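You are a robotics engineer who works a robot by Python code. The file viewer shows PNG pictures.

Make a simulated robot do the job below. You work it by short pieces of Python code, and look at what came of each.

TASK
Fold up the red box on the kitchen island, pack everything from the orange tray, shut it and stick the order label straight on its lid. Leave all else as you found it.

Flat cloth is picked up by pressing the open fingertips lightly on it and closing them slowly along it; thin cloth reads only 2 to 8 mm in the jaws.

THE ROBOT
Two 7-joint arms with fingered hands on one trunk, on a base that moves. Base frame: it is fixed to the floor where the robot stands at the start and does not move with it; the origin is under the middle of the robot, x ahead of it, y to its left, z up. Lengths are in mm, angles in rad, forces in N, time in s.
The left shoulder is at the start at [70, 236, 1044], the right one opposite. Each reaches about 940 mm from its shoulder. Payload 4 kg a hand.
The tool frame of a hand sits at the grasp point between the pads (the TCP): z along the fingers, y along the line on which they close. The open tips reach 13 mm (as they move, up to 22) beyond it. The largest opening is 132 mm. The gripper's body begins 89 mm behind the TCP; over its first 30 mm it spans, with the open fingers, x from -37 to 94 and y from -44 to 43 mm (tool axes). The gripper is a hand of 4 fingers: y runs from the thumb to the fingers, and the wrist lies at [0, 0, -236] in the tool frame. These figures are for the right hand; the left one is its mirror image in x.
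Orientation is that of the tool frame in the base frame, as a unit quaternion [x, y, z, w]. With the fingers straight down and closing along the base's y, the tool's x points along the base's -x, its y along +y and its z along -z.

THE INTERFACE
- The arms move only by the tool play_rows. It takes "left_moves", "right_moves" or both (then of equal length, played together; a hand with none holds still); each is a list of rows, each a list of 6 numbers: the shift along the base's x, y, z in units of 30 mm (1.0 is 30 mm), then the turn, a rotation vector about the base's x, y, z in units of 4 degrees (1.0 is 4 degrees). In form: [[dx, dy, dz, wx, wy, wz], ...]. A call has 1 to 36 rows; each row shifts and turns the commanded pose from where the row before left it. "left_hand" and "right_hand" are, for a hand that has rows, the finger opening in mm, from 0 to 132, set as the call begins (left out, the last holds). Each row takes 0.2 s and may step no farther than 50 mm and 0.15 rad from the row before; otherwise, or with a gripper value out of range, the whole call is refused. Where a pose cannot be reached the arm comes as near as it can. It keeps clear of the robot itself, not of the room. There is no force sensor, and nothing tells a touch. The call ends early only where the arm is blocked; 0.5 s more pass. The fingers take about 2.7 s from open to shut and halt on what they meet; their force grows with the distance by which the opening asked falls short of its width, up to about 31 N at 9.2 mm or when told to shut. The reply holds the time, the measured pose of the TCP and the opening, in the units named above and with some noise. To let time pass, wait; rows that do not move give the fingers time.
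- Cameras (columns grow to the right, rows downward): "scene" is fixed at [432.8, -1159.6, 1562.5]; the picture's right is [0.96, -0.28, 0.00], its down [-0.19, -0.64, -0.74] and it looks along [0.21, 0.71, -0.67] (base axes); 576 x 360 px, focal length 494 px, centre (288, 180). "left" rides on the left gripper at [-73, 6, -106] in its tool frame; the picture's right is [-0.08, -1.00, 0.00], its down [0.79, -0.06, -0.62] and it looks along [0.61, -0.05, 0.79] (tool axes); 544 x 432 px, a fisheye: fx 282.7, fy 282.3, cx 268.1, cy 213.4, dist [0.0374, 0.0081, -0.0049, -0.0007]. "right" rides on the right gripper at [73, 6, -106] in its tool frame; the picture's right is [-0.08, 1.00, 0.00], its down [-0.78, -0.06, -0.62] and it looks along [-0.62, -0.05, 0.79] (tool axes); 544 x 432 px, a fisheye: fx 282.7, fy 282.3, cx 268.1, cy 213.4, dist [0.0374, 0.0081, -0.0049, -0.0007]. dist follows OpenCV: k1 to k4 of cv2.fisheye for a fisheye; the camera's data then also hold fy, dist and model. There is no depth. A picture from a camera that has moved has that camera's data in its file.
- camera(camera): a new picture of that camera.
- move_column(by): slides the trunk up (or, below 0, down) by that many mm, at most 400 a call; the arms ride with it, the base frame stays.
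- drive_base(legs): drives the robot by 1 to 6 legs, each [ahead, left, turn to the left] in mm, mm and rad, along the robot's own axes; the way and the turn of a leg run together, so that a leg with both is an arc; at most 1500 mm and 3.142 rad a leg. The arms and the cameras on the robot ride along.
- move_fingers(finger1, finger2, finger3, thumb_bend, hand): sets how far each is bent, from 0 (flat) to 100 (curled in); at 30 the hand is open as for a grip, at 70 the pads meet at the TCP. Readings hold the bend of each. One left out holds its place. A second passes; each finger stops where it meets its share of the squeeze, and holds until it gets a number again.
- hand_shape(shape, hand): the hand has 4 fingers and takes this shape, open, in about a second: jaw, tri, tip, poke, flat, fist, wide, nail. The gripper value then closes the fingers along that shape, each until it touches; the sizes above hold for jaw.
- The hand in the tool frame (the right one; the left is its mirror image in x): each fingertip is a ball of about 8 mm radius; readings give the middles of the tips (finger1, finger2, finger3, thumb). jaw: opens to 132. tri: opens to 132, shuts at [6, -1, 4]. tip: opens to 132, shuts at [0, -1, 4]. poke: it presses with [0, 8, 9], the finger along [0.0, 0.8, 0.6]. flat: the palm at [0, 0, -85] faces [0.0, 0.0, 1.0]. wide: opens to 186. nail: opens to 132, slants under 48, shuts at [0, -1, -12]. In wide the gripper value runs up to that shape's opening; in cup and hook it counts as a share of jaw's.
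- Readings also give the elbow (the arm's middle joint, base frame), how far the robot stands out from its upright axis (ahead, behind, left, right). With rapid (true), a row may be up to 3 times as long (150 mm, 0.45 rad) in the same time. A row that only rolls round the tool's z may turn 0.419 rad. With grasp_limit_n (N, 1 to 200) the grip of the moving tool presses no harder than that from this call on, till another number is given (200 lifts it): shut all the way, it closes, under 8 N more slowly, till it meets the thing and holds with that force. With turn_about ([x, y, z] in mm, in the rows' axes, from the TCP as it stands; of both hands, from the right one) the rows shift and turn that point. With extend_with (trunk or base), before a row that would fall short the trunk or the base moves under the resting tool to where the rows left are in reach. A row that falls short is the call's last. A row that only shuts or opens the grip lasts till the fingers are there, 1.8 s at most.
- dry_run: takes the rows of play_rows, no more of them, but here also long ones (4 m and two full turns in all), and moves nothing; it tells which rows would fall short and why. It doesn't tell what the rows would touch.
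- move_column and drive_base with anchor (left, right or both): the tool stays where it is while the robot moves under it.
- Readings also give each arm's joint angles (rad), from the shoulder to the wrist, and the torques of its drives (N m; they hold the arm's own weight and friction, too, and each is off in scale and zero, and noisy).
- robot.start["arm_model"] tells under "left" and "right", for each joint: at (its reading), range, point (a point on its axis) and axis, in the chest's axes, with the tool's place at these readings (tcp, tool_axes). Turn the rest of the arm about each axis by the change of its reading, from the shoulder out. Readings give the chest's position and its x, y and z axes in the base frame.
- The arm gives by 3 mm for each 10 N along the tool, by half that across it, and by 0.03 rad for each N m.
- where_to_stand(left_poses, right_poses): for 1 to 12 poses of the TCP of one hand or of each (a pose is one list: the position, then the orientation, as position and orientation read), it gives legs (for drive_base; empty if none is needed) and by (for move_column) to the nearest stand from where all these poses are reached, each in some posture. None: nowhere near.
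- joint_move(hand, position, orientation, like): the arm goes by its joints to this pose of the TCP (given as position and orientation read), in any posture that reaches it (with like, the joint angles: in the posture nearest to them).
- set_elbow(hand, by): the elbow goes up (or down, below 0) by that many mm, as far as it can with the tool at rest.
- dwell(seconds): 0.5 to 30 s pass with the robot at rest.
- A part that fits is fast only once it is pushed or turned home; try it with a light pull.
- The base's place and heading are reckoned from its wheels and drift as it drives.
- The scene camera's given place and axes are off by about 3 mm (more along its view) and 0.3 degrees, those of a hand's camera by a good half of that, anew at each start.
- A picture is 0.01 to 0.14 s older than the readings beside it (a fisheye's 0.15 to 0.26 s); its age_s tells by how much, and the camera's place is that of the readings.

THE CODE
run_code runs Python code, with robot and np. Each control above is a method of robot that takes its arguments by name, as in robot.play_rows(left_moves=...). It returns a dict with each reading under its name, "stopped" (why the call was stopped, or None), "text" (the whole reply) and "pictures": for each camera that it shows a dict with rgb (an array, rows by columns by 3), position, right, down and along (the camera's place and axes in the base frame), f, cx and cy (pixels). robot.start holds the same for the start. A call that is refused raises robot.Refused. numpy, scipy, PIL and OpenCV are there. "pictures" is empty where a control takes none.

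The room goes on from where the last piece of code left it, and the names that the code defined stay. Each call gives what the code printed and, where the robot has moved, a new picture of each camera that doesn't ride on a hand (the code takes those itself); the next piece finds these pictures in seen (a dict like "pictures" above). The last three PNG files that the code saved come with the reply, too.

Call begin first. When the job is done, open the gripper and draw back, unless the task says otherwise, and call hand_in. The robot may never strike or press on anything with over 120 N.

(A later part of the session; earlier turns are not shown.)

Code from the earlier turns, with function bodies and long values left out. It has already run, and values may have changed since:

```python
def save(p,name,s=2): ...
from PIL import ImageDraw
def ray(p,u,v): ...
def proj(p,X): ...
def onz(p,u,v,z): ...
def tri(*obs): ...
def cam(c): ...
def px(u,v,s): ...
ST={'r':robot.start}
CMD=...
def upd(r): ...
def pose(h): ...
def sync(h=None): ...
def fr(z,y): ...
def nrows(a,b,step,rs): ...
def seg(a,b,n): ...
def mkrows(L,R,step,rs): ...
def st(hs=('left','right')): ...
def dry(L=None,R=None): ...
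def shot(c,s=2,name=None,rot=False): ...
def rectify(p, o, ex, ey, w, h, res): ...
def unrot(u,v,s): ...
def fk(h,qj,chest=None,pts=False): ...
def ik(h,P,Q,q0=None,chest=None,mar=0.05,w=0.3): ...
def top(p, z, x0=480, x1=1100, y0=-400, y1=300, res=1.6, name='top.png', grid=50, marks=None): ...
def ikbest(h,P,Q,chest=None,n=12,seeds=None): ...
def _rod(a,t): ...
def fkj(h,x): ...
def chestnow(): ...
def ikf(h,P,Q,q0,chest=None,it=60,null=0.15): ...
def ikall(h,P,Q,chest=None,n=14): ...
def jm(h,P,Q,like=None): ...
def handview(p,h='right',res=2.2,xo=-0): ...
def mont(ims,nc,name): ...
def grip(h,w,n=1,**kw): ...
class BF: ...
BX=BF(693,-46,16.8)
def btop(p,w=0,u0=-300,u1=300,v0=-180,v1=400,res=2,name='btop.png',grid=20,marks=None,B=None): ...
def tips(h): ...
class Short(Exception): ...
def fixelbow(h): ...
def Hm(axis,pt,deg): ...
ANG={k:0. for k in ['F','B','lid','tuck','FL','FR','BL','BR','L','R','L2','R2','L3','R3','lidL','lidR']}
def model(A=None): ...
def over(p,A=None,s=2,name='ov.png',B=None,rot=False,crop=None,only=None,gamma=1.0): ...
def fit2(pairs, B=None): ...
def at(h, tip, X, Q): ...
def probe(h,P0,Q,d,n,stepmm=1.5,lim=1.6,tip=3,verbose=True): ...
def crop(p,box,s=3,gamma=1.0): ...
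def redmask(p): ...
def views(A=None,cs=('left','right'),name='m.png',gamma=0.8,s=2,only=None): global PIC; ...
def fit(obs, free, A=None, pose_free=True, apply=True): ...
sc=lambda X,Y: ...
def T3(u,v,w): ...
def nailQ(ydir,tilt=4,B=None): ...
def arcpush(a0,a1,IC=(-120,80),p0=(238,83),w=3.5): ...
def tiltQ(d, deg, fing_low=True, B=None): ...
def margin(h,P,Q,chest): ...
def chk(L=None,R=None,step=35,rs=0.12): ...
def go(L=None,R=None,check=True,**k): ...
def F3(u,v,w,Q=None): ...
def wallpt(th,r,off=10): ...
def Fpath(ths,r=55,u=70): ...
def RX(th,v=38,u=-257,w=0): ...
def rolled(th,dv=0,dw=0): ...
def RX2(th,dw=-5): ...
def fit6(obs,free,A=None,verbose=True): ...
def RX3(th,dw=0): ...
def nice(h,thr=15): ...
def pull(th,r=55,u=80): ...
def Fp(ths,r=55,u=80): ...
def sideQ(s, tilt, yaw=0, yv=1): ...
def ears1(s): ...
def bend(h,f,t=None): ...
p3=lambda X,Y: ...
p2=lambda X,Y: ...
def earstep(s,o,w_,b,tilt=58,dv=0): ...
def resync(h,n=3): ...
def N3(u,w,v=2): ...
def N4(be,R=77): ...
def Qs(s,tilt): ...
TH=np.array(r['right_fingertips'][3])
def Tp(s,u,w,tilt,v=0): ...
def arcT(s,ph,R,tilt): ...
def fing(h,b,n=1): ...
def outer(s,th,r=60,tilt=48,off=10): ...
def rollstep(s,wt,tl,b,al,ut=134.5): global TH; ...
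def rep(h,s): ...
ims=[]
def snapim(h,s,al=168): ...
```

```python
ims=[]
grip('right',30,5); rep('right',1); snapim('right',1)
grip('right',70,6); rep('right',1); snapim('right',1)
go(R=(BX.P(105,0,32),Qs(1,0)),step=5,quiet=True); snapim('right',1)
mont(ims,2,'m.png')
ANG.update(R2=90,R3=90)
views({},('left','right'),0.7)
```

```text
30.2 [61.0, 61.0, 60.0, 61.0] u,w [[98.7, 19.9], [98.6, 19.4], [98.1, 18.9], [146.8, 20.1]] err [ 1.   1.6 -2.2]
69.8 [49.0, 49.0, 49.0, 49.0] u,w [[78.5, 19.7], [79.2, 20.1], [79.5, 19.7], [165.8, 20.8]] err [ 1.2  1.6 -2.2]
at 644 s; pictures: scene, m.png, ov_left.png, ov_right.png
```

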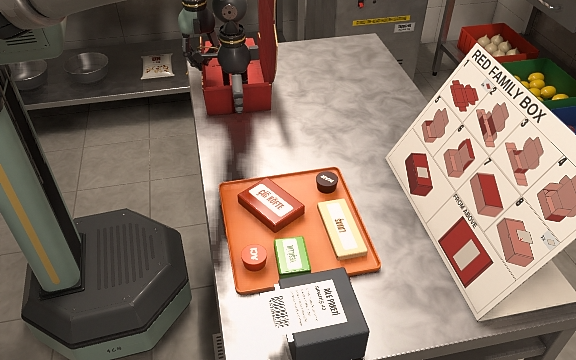

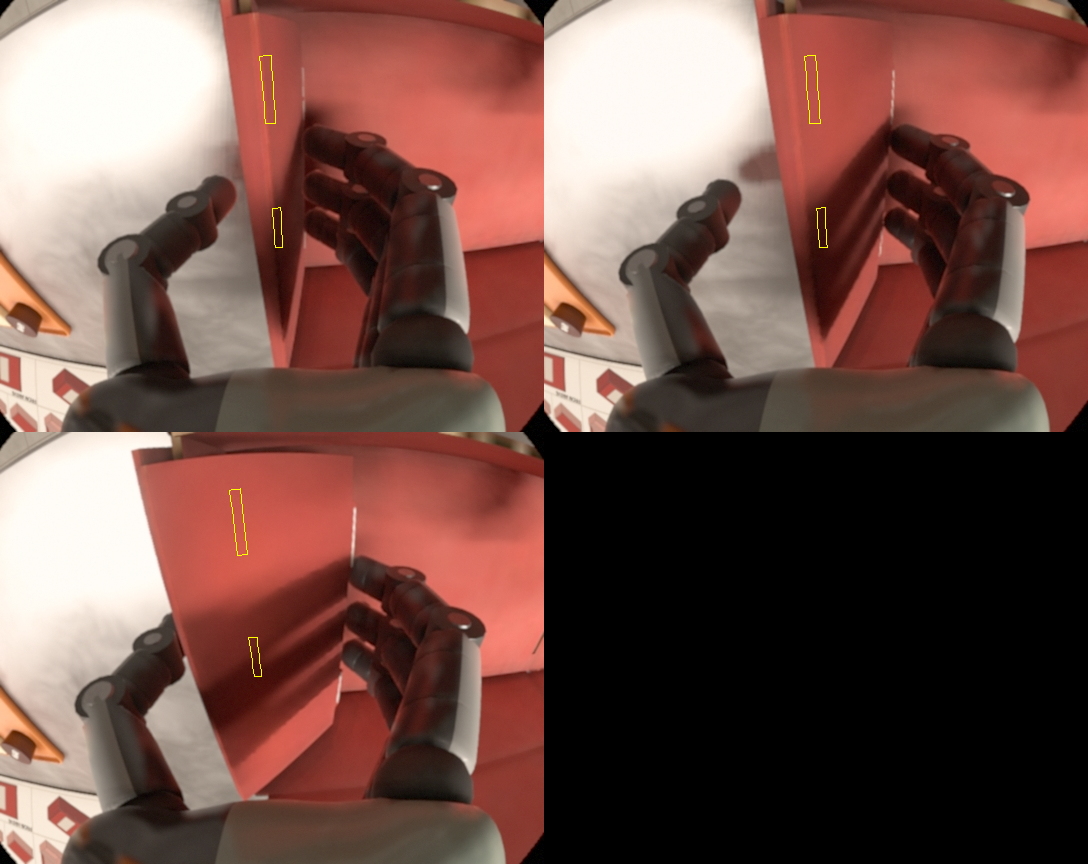

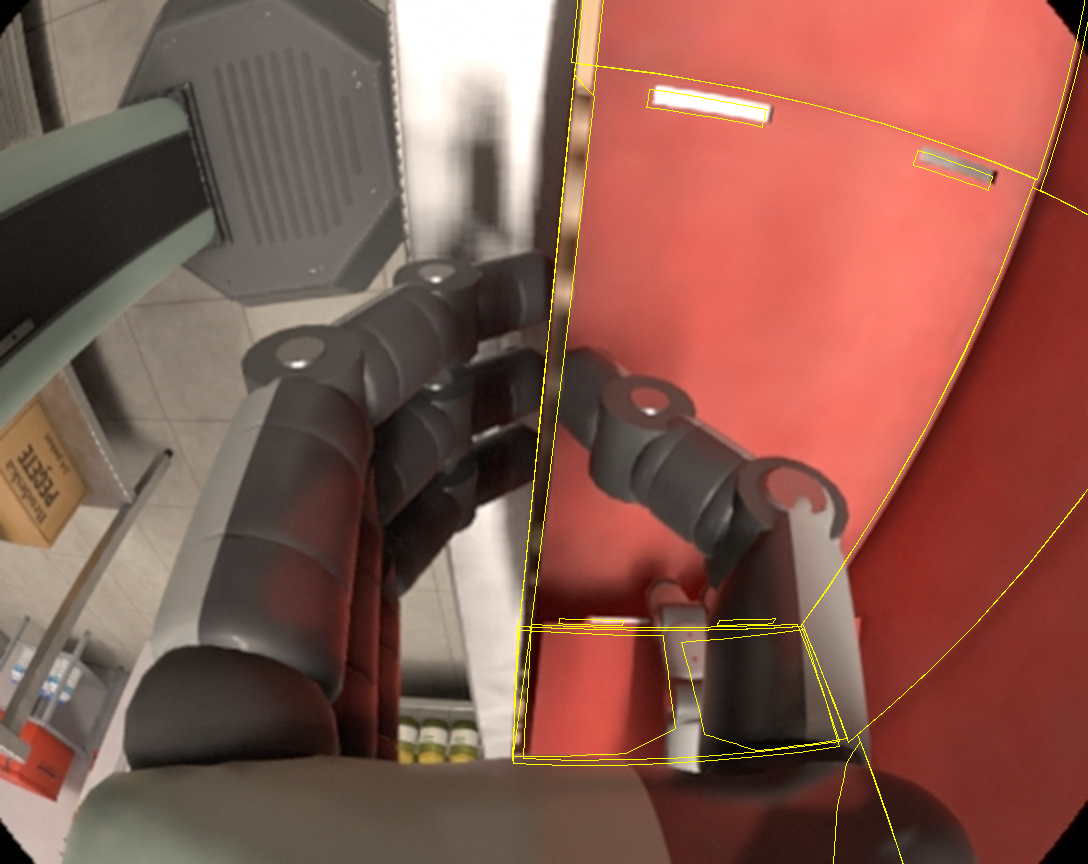

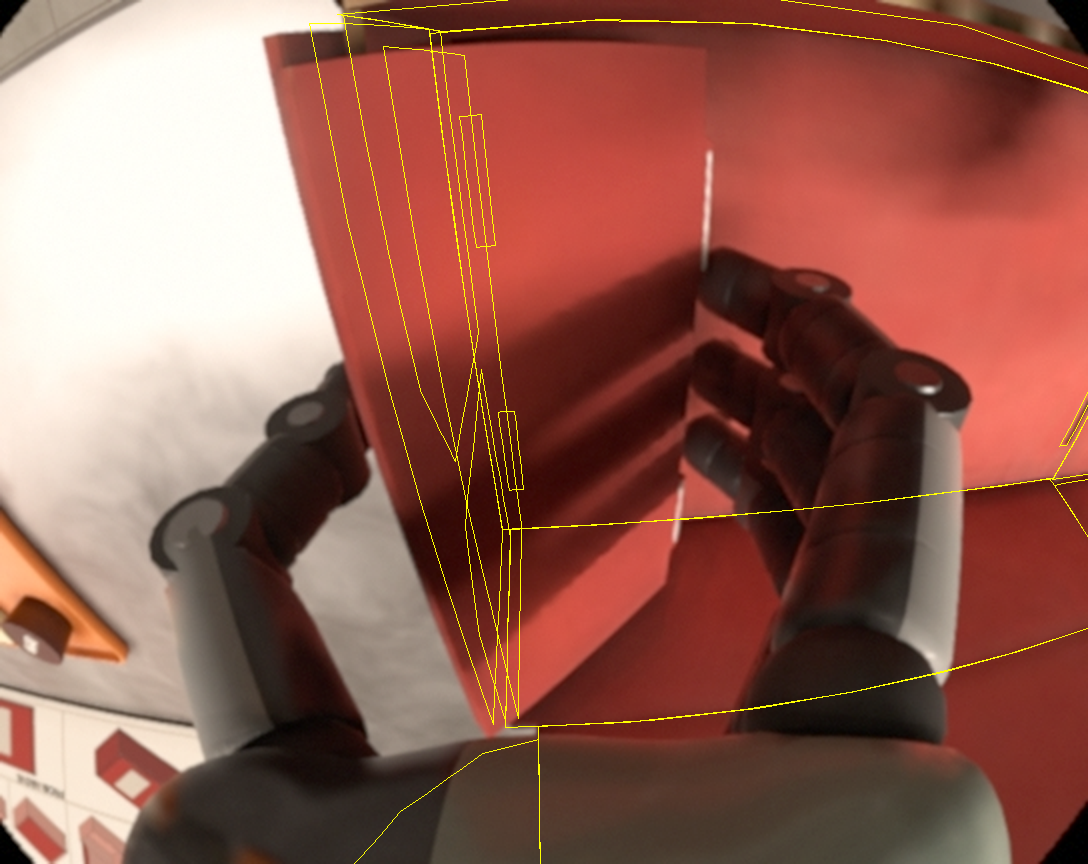

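```python
ims=[]
go(R=(BX.P(105,0,46),Qs(1,0)),step=4,quiet=True); rep('right',1)
go(R=(BX.P(112,0,42),Qs(1,0)),step=1,rh=45,quiet=True); rep('right',1); snapim('right',1)
go(R=(BX.P(116,0,36),Qs(1,0)),step=1,rh=26,quiet=True); rep('right',1); snapim('right',1)
go(R=(BX.P(119,0,34),Qs(1,0)),step=1,rh=14,quiet=True); rep('right',1)
go(R=(BX.P(120.5,0,33),Qs(1,0)),step=1,rh=0,quiet=True);grip('right',0,3); rep('right',1); snapim('right',1)
pa=cam('right');pla=cam('left')
for w in (30,27,24):
    go(R=(BX.P(120.5,0,w),Qs(1,0)),step=1,quiet=True); rep('right',1); snapim('right',1)
pb=cam('right');plb=cam('left')
mont(ims,3,'m.png')
mont([crop(pa,(200,0,340,220),4,0.7),crop(pb,(200,0,340,220),4,0.7)],2,'c.png')
mont([crop(pla,(240,280,440,400),4,0.6),crop(plb,(240,280,440,400),4,0.6)],2,'d.png')
```

```text
69.8 [49.0, 49.0, 49.0, 49.0] u,w [[62.4, 38.5], [63.0, 38.9], [63.3, 38.5], [149.6, 39.6]] err [ 1.1  0.9 -2.4]
46.2 [57.0, 56.0, 57.0, 56.0] u,w [[82.8, 35.2], [82.0, 35.5], [83.0, 35.5], [143.3, 36.8]] err [ 0.5  1.2 -1.7]
21.2 [63.0, 64.0, 64.0, 64.0] u,w [[97.2, 28.4], [98.1, 28.8], [98.3, 29.0], [136.3, 30.0]] err [ 1.2 -0.1 -2.4]
14.2 [67.0, 67.0, 67.0, 67.0] u,w [[106.0, 26.8], [105.9, 27.8], [105.1, 27.6], [131.3, 29.6]] err [ 0.8  1.7 -2.3]
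11.2 [68.0, 68.0, 68.0, 68.0] u,w [[110.2, 27.1], [110.4, 27.6], [110.5, 27.5], [130.2, 30.5]] err [ 0.7  1.7 -1.7]
11.3 [69.0, 69.0, 69.0, 68.0] u,w [[110.2, 26.6], [110.4, 27.2], [110.5, 27.2], [130.2, 30.1]] err [0.7 1.6 0.9]
11.4 [69.0, 69.0, 69.0, 68.0] u,w [[109.8, 26.1], [109.9, 26.6], [110.0, 26.5], [131.5, 29.4]] err [0.3 1.9 3.3]
11.7 [69.0, 69.0, 69.0, 68.0] u,w [[109.9, 25.6], [110.0, 26.2], [110.1, 26.2], [129.7, 28.4]] err [0.4 1.9 5.9]
at 657 s; pictures: scene, m.png, c.png, d.png
```

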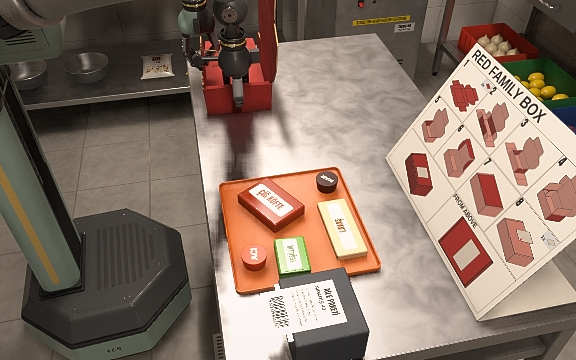

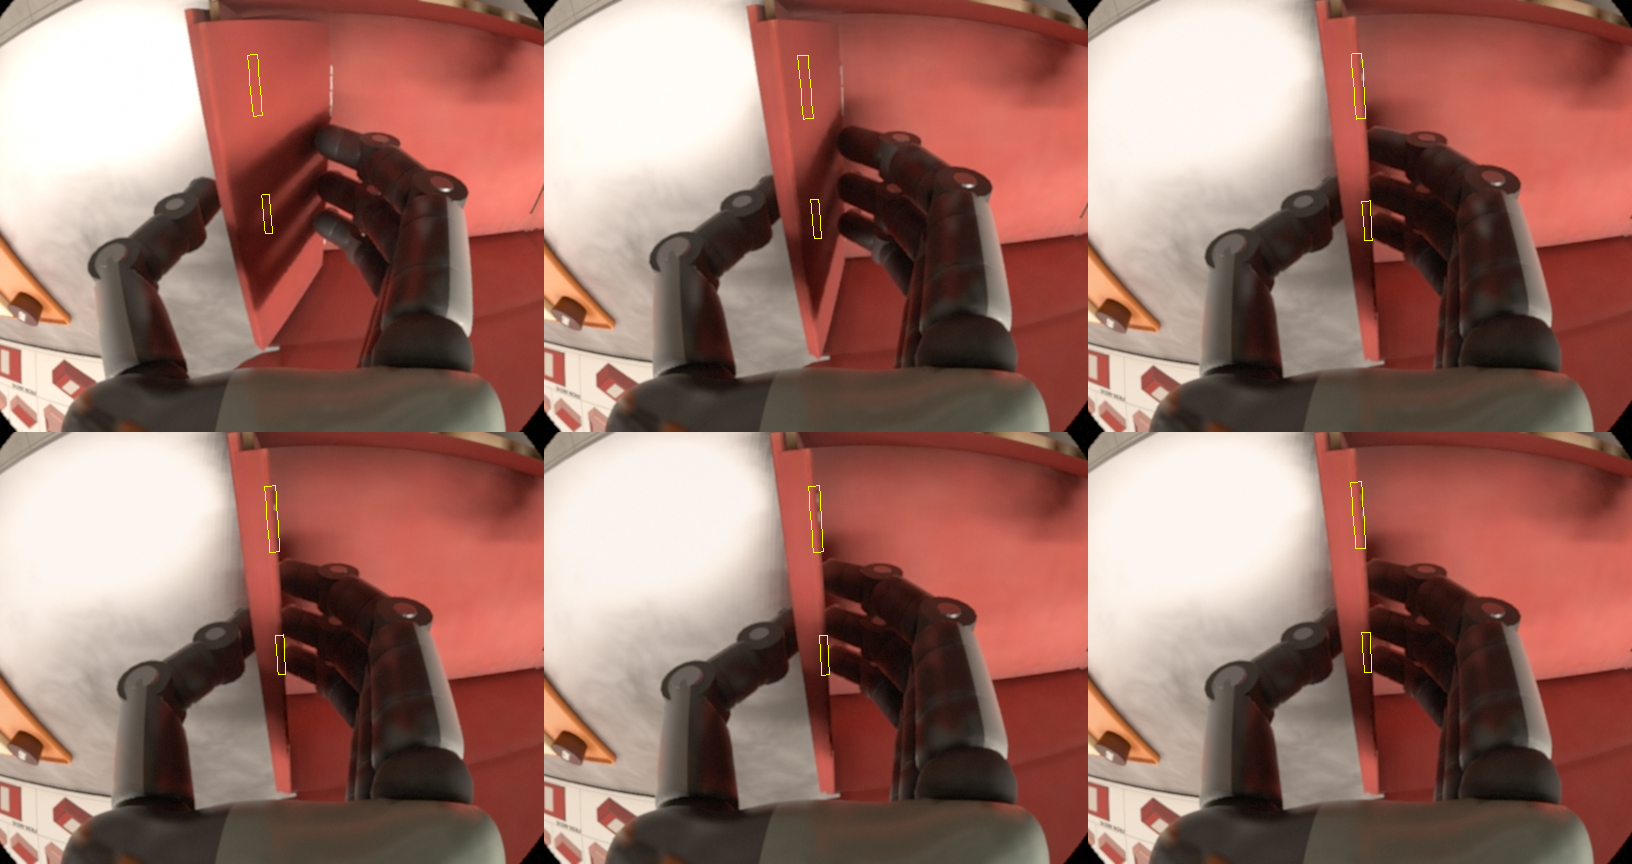

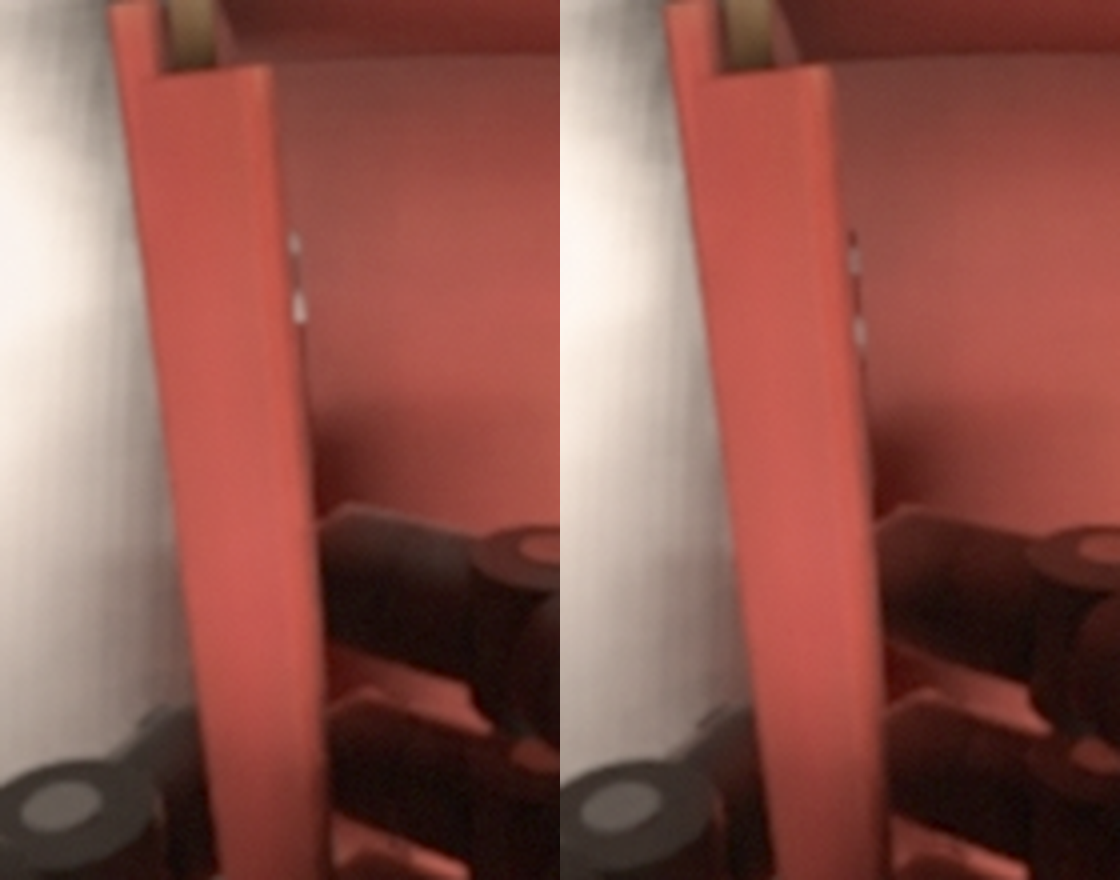

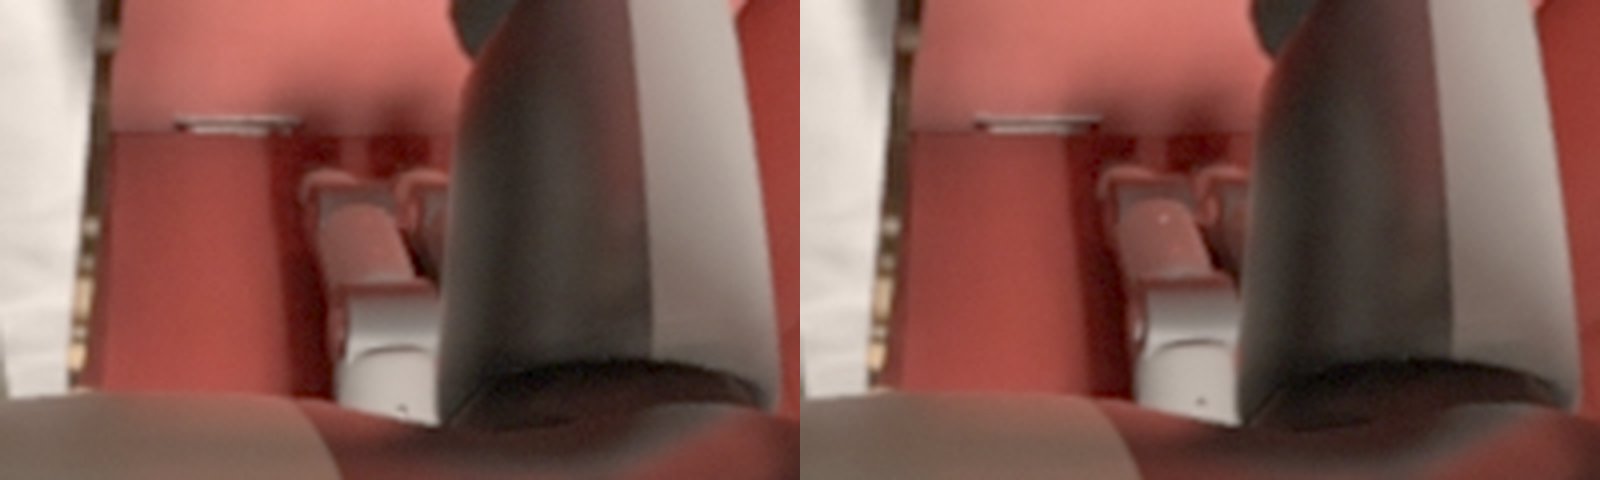

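```python
r=ST['r']
print(r['left_grip_width'],r['left_fingertips'],r['left_bend'])
print(r['right_grip_width'],r['right_fingertips'],r['right_bend'])
print(BX.inv(tips('left')))
P=[cam('left') for i in range(6)]
p=dict(P[0]);p['rgb']=np.mean([q['rgb'] for q in P],0).astype(np.uint8)
print(BX.inv(p['position']))
im=crop(p,(260,295,340,335),14,0.7);d=ImageDraw.Draw(im)
for (u,w,c) in ((115,0,(0,255,255)),(120,0,(0,255,0)),(110,0,(255,255,0))):
    for v in(-70,-59,-26,-15):
        x,y=(proj(p,BX.P(u,v,w))[0]+0.5-[260,295])*14; d.ellipse([x-2,y-2,x+2,y+2],fill=c)
im.save('c.png')
P=[cam('right') for i in range(6)]
p=dict(P[0]);p['rgb']=np.mean([q['rgb'] for q in P],0).astype(np.uint8)
print(BX.inv(p['position']))
im=crop(p,(210,0,310,140),7,0.7);d=ImageDraw.Draw(im)
for (u,w,c) in ((115,0,(0,255,255)),(120,0,(0,255,0)),(110,0,(255,255,0))):
    for v in(-70,-59,-26,-15):
        x,y=(proj(p,BX.P(u,v,w))[0]+0.5-[210,0])*7; d.ellipse([x-2,y-2,x+2,y+2],fill=c)
im.save('d.png')
```

```text
0.2 [[-23.0, 4.8, 5.7], [-0.3, 6.2, 3.6], [23.5, 4.5, 4.6], [0.2, -10.0, 2.8]] [71.0, 71.0, 72.0, 69.0]
11.7 [[22.9, 11.1, 4.2], [0.1, 10.8, 3.7], [-22.8, 10.6, 3.9], [-0.1, -8.9, 1.5]] [69.0, 69.0, 69.0, 68.0]
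[[-77.7 -87.1  45.6]
 [-55.  -88.5  47.6]
 [-31.2 -86.8  46.5]
 [-54.5 -72.3  48.4]]
[-127.3  -88.2  157.8]
[117.2 -72.7 136.5]
at 657 s; pictures: c.png, d.png
```

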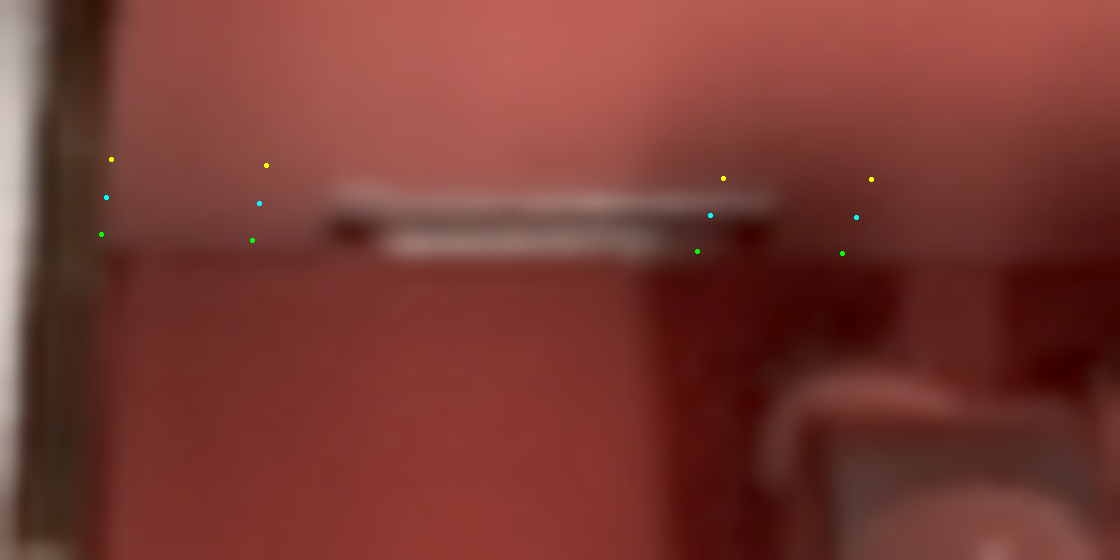

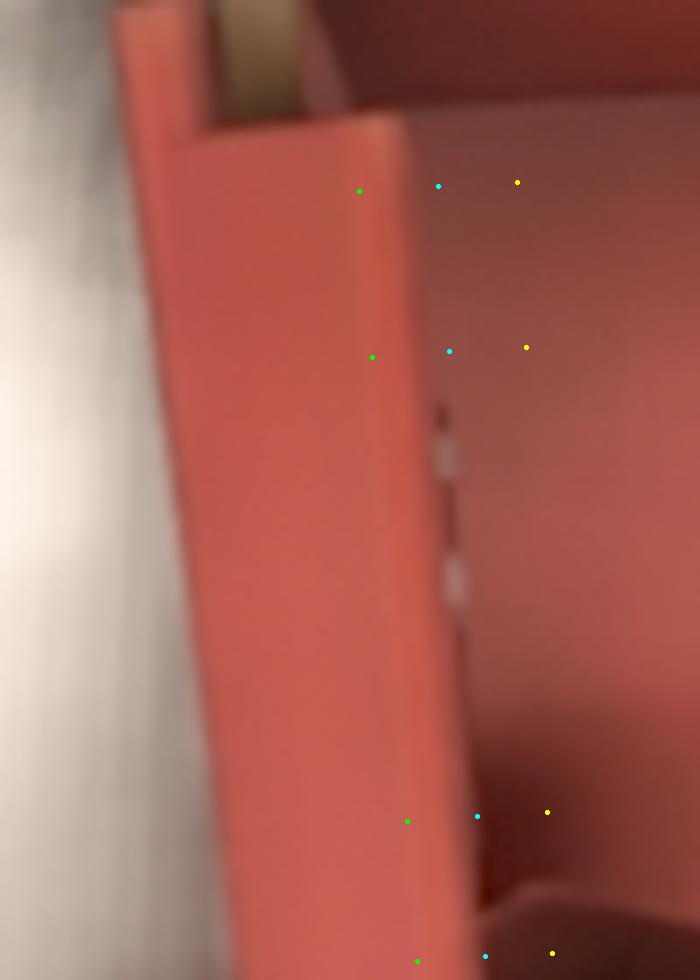

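```python
def avg(c,n=4):
    P=[cam(c) for i in range(n)]
    p=dict(P[-1]);p['rgb']=np.mean([q['rgb'] for q in P],0).astype(np.uint8);return p
i1=[];i2=[]
def look():
    i1.append(crop(avg('left'),(270,298,330,328),8,0.7)); i2.append(crop(avg('right'),(210,0,310,140),3,0.7))
look()
for f in (16,10,7,5,3):
    grip('right',0,6,grasp_limit_n=f); rep('right',1); look()
mont(i1,3,'c.png');mont(i2,6,'d.png')
```

```text
12.0 [68.0, 68.0, 68.0, 67.0] u,w [[110.6, 25.7], [110.7, 26.3], [110.2, 26.3], [131.7, 28.8]] err [1.  0.8 6. ]
11.7 [68.0, 68.0, 68.0, 67.0] u,w [[109.7, 22.4], [108.9, 21.8], [110.0, 22.9], [132.3, 25.7]] err [0.7 2.1 2.6]
10.5 [68.0, 68.0, 68.0, 68.0] u,w [[111.0, 20.2], [109.7, 19.8], [110.8, 21.0], [133.0, 22.2]] err [1.5 0.8 0.7]
11.7 [67.0, 67.0, 67.0, 67.0] u,w [[108.8, 17.3], [108.0, 16.3], [108.4, 16.9], [132.0, 19.6]] err [ 0.5  1.3 -1.9]
10.5 [67.0, 67.0, 67.0, 67.0] u,w [[108.2, 17.7], [107.4, 16.7], [107.7, 17.3], [132.5, 20.6]] err [-0.1  1.5 -1.5]
at 664 s; pictures: scene, c.png, d.png
```

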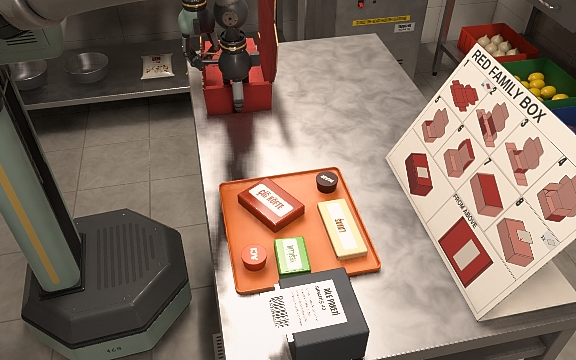

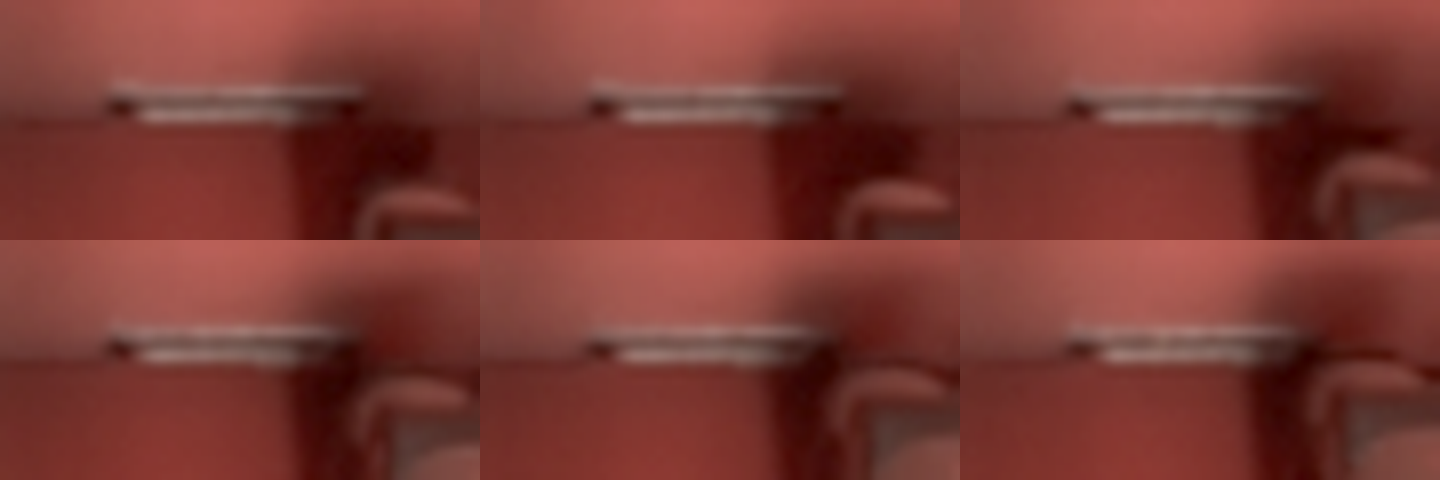

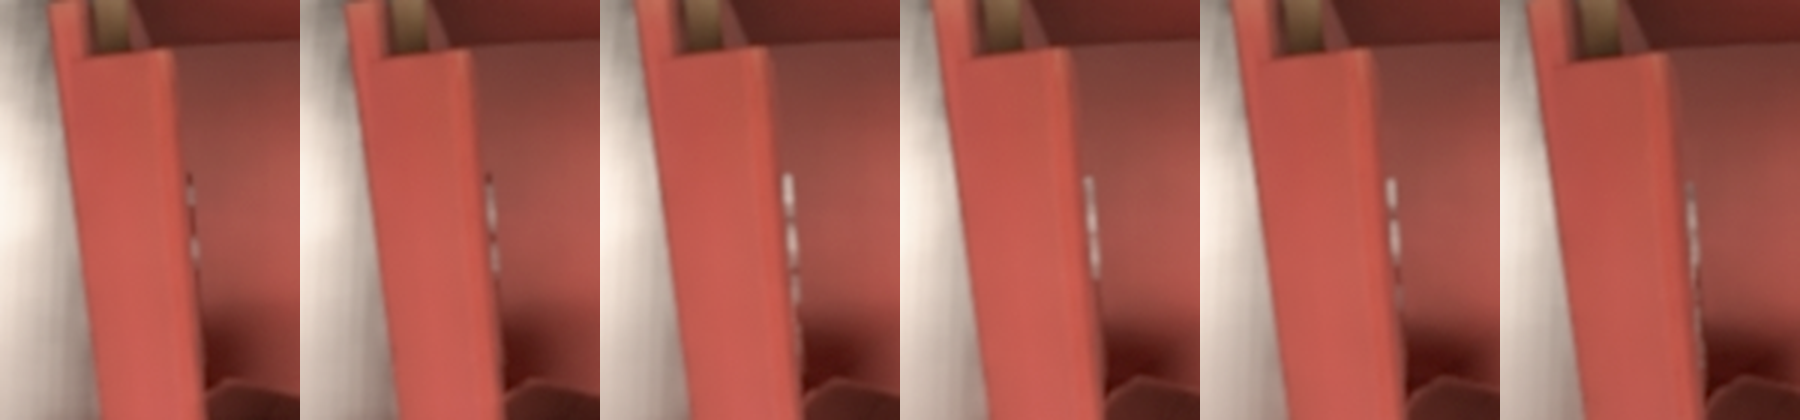

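```python
def Qw(s,phi,cam_front=True):
    # hand over a side wall, wrist leaning toward the robot by phi
    a=np.radians(phi);y=(-s,0,0) if cam_front else (s,0,0)
    return BX.Q((0,np.sin(a),-np.cos(a)),y)
print(np.degrees((Qw(1,0)*Qs(1,0).inv()).as_rotvec()))
go(R=(BX.P(120.5,0,34),Qw(1,22)),step=2,rs=0.04,quiet=True); rep('right',1)
p=avg('right');print(BX.inv(p['position']))
over(p,{},2,'ov_right.png',only=['R','R3'],gamma=0.7)
crop(p,(190,60,350,260),5,0.6).save('c.png')
crop(avg('left'),(270,298,330,328),8,0.7).save('d.png')
```

```text
[0. 0. 0.]
10.0 [67.0, 67.0, 67.0, 67.0] u,w [[106.4, 18.3], [105.7, 26.1], [106.1, 35.1], [130.4, 28.3]] err [-1.8  1.3 -2.6]
[ 117.  -108.2  103.4]
at 666 s; pictures: scene, ov_right.png, c.png, d.png
```

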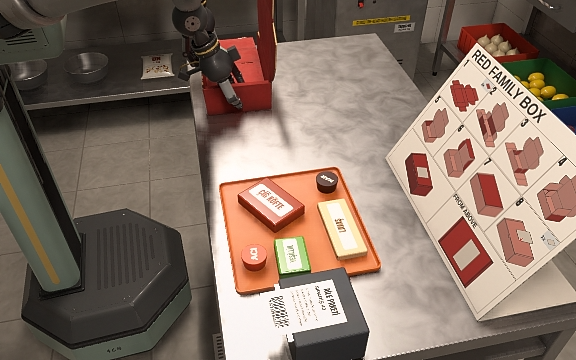

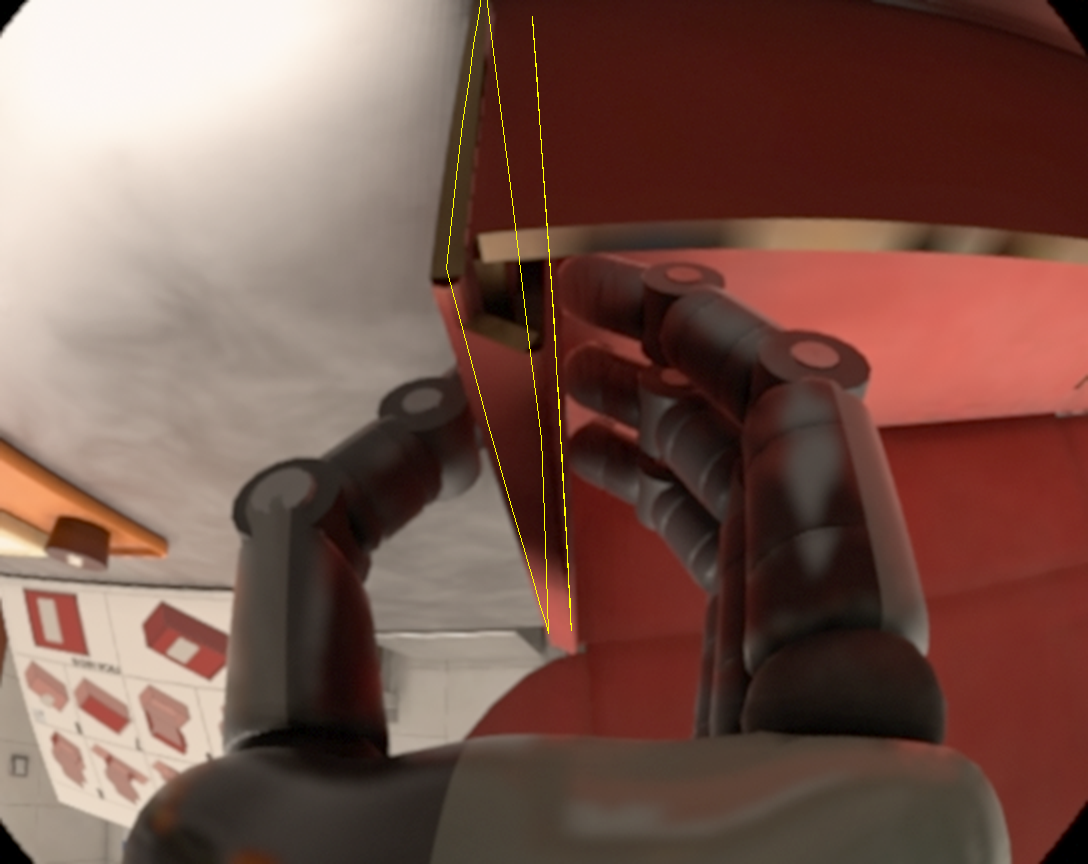

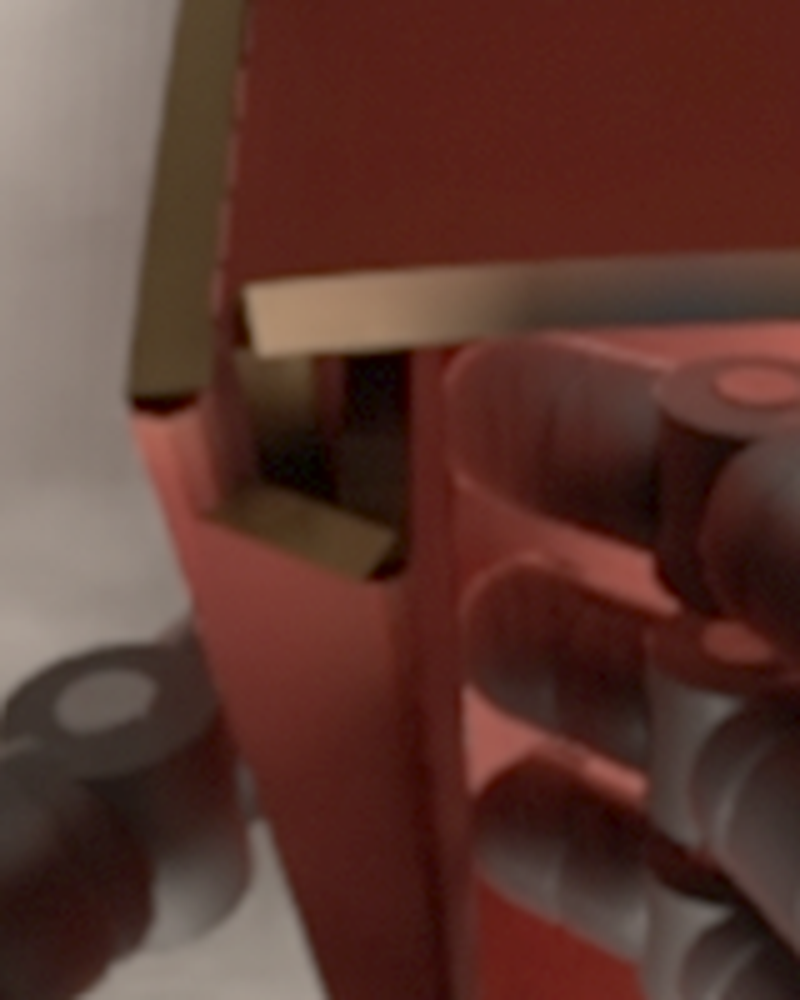

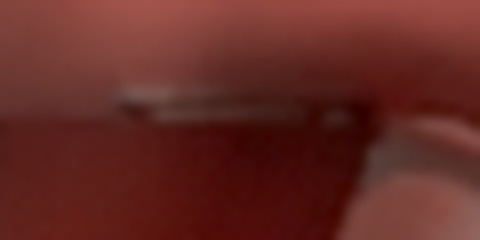

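```python
for phi,v,w in ((45,50,42),(45,50,110),(40,45,36)):
    s=np.array(ST['r']['right_joint angles']);s[6]=-1.5
    x,e,m,el=ikf('right',BX.P(121,v,w),Qw(1,phi,False),s);print(phi,np.round(x,2),round(e,1),round(m,2),el)
go(R=(BX.P(120.5,0,34),Qw(1,0)),step=3,rs=0.06,quiet=True)
go(R=(BX.P(108,0,42),Qw(1,0)),step=2,rh=70,quiet=True,grasp_limit_n=200)
go(R=(BX.P(108,-10,125),Qw(1,0)),step=15,quiet=True)
views({'R2':60,'R3':75},('right',),0.7)
```

```text
45 [ 1.9  0.4 -2.3  2.3 -1.2 -0.8 -1.1] 0.0 0.23 [ 506.  -314.7 1312.8]
45 [ 2.1  0.4 -2.3  2.4 -1.2 -0.7 -1.1] 0.0 0.15 [ 476.3 -315.  1383.2]
40 [ 1.9  0.5 -2.2  2.3 -1.2 -0.8 -1.3] 0.0 0.25 [ 498.8 -335.1 1307.9]
at 672 s; pictures: scene, ov_right.png
```

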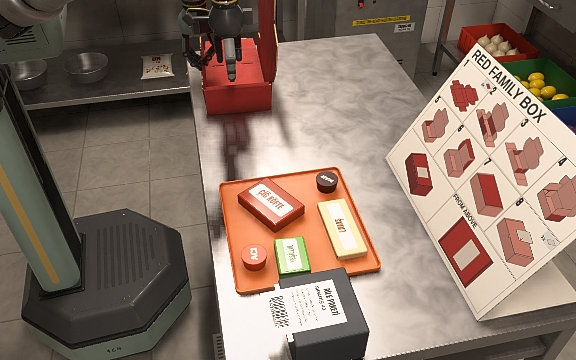

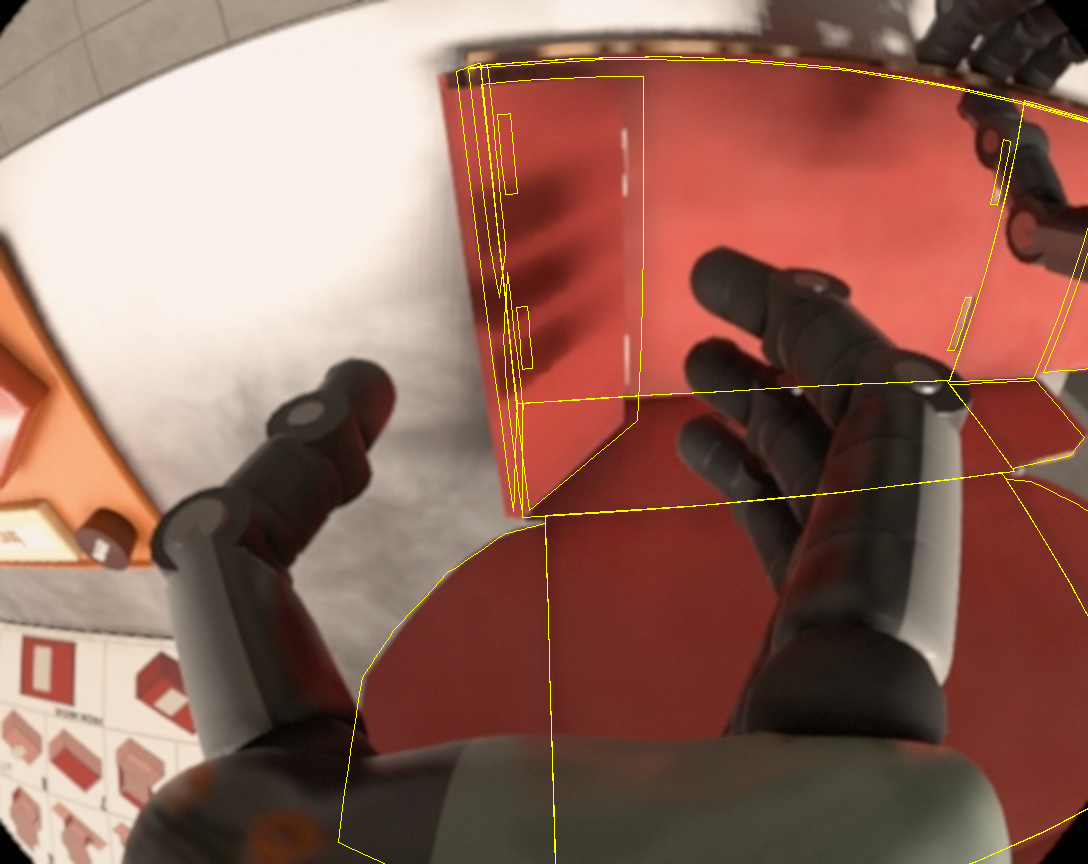

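```python
Qo=BX.Q((0,0,-1),(0,-1,0))
print(BX.inv(BX.o+Qo.apply([100,0,0])))
go(R=[(BX.P(150,-30,135),Qw(1,0)),(BX.P(150,-30,135),Qo),(BX.P(150,-30,135),Qw(1,0,False))],step=20)
nice('right')
go(R=[(BX.P(110,35,115),Qw(1,40,False))],step=15)
go(R=[(BX.P(110,45,55),Qw(1,40,False))],step=8); rep('right',1)
views({'R2':60,'R3':80},('right','left','scene'),0.7)
```

```text
[100.  -0.   0.]
right pos [ 567.7 -154.   994.2] err [ 0.3 -1.3 -2.8] rerr [0.1 0.3 0.2] z [-0.01, 0.0, -1.0] y [-0.13, -0.99, -0.0] w 69.4 jaw q [2.29, 0.66, -2.19, 2.14, -1.16, 0.39, -1.61]
right pos [ 638.1 -124.5  973.2] err [ 0.8 -2.5 -3.8] rerr [-0.3  0.3  0.1] z [0.63, -0.09, -0.77] y [-0.14, -0.99, 0.01] w 69.4 jaw q [2.2, 0.4, -2.24, 2.37, -1.19, -0.49, -1.13]
right pos [ 647.1 -124.8  914.2] err [-0.1 -1.5 -2.8] rerr [-0.3  0.3  0.1] z [0.63, -0.09, -0.77] y [-0.14, -0.99, 0.01] w 69.4 jaw q [2.0, 0.4, -2.26, 2.28, -1.18, -0.66, -1.18]
69.4 [49.0, 49.0, 49.0, 49.0] u,w [[154.5, 62.6], [154.4, 48.2], [155.1, 34.2], [67.3, 49.4]] err [ 1.5  0.1 -2.8]
at 682 s; pictures: scene, ov_right.png, ov_left.png, ov_scene.png
```

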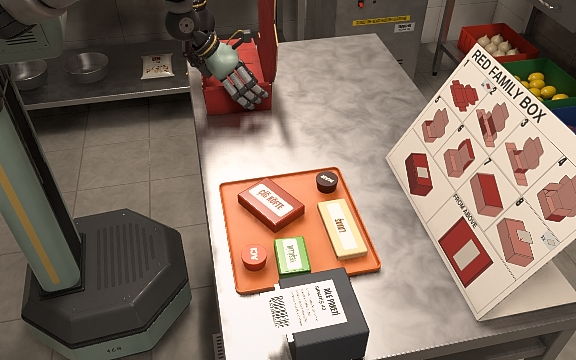

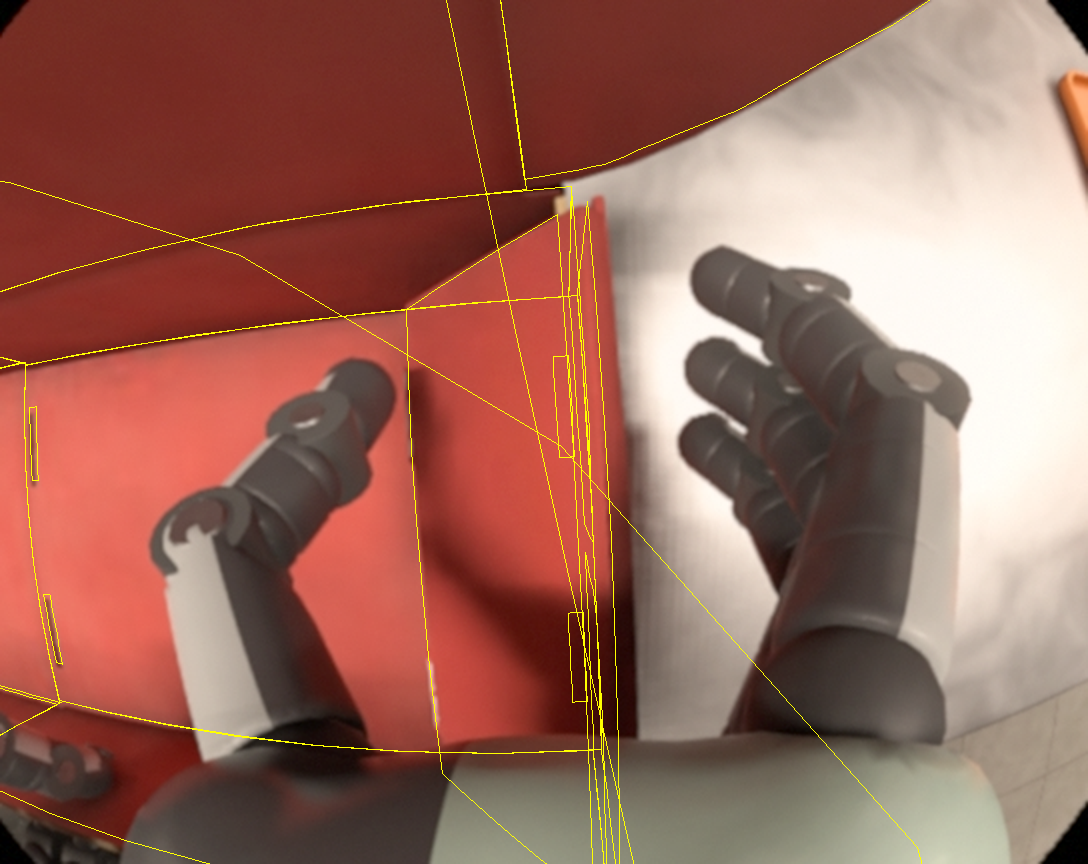

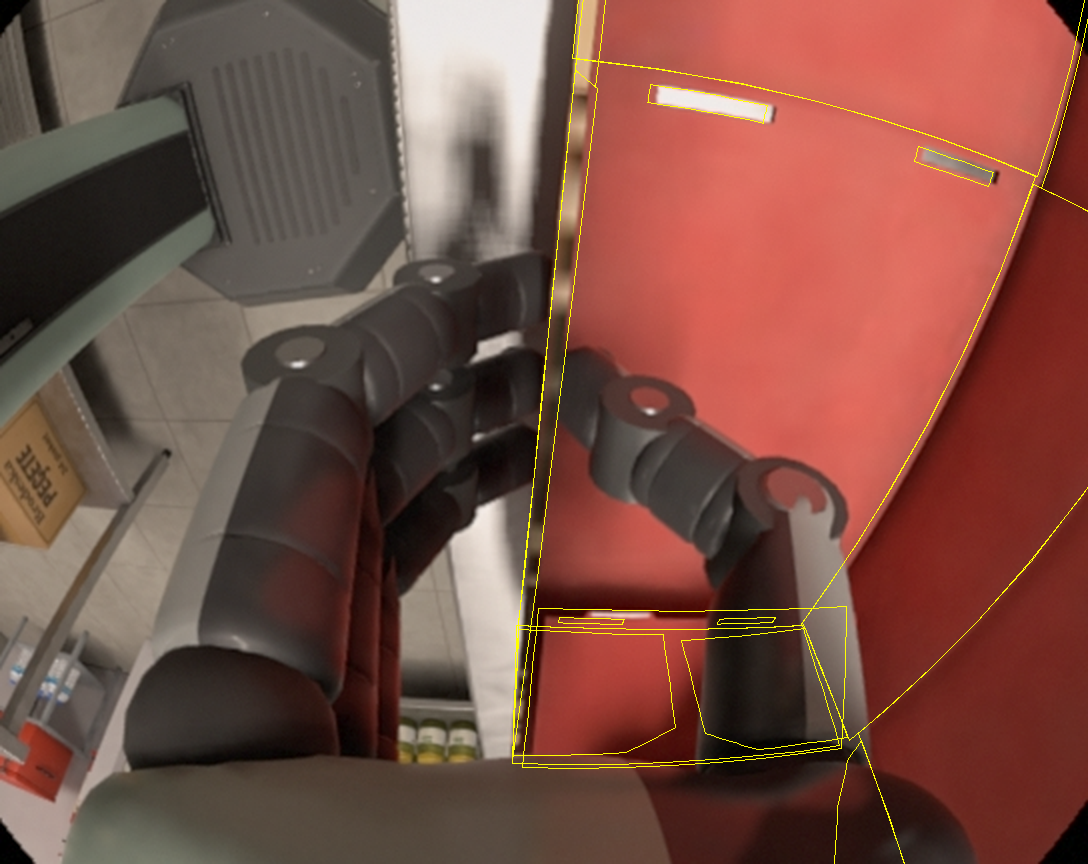

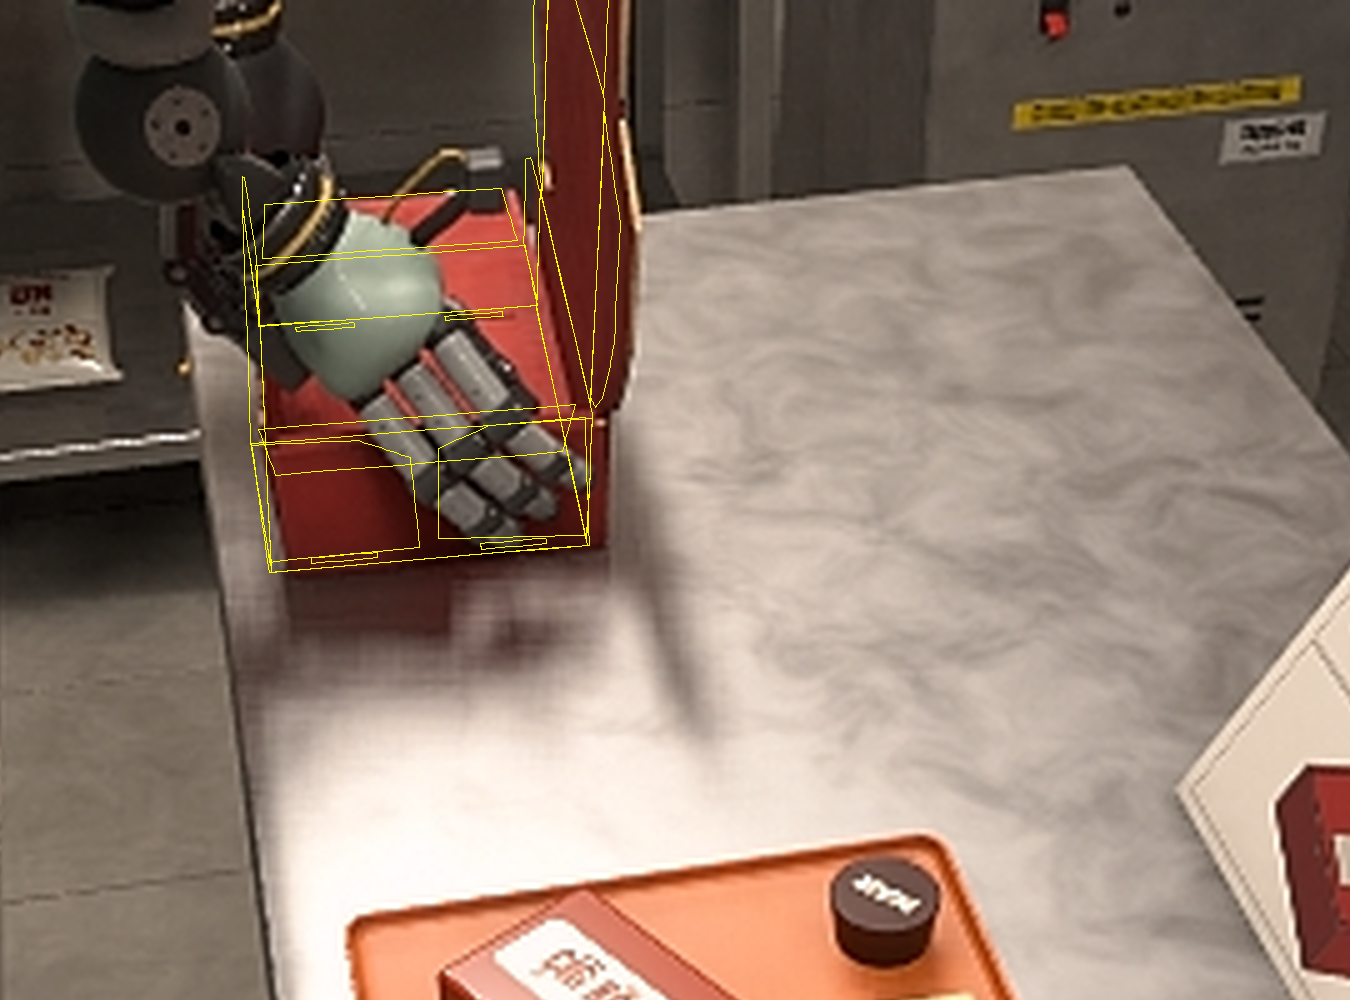

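```python
Q=Qw(1,42,False)
go(R=(BX.P(117,45,48),Q),step=2,rh=35,quiet=True); rep('right',1)
go(R=(BX.P(121.5,45,48),Q),step=1,rh=0,quiet=True,grasp_limit_n=8); grip('right',0,8); rep('right',1)
i1=[];i2=[]
def look():
    i1.append(crop(avg('left'),(270,298,330,328),8,0.7)); i2.append(crop(avg('right',2),(230,80,370,400),2,0.7))
look()
grip('right',0,2,grasp_limit_n=5)
for w in (45,42,39,36):
    go(R=(BX.P(121.5,45,w),Q),step=1.5,quiet=True); rep('right',1); look()
    if BX.inv(pose('right')[0])[2]-w>4: break
mont(i1,3,'c.png');mont(i2,6,'d.png')
```

```text
36.5 [60.0, 60.0, 60.0, 59.0] u,w [[143.3, 58.5], [143.1, 42.0], [143.0, 27.0], [92.2, 43.4]] err [ 1.2 -1.  -2.3]
13.0 [71.0, 71.0, 71.0, 62.0] u,w [[129.0, 57.6], [128.9, 42.1], [128.9, 26.9], [103.0, 43.3]] err [ 1.4  0.5 -2. ]
11.3 [71.0, 71.0, 71.0, 63.0] u,w [[130.0, 54.8], [130.0, 39.8], [130.6, 24.6], [102.4, 40.8]] err [ 1.8  0.9 -1.8]
11.9 [71.0, 71.0, 71.0, 63.0] u,w [[131.3, 50.3], [131.2, 35.3], [131.9, 20.1], [103.6, 36.3]] err [ 3.   0.  -3.3]
11.9 [71.0, 71.0, 71.0, 63.0] u,w [[130.6, 49.0], [131.0, 34.1], [131.7, 18.9], [103.4, 35.1]] err [ 2.8  0.6 -1.5]
11.9 [71.0, 71.0, 71.0, 63.0] u,w [[130.6, 45.4], [130.6, 30.3], [131.2, 14.4], [103.4, 31.5]] err [ 2.8  0.6 -2.1]
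at 691 s; pictures: scene, c.png, d.png
```

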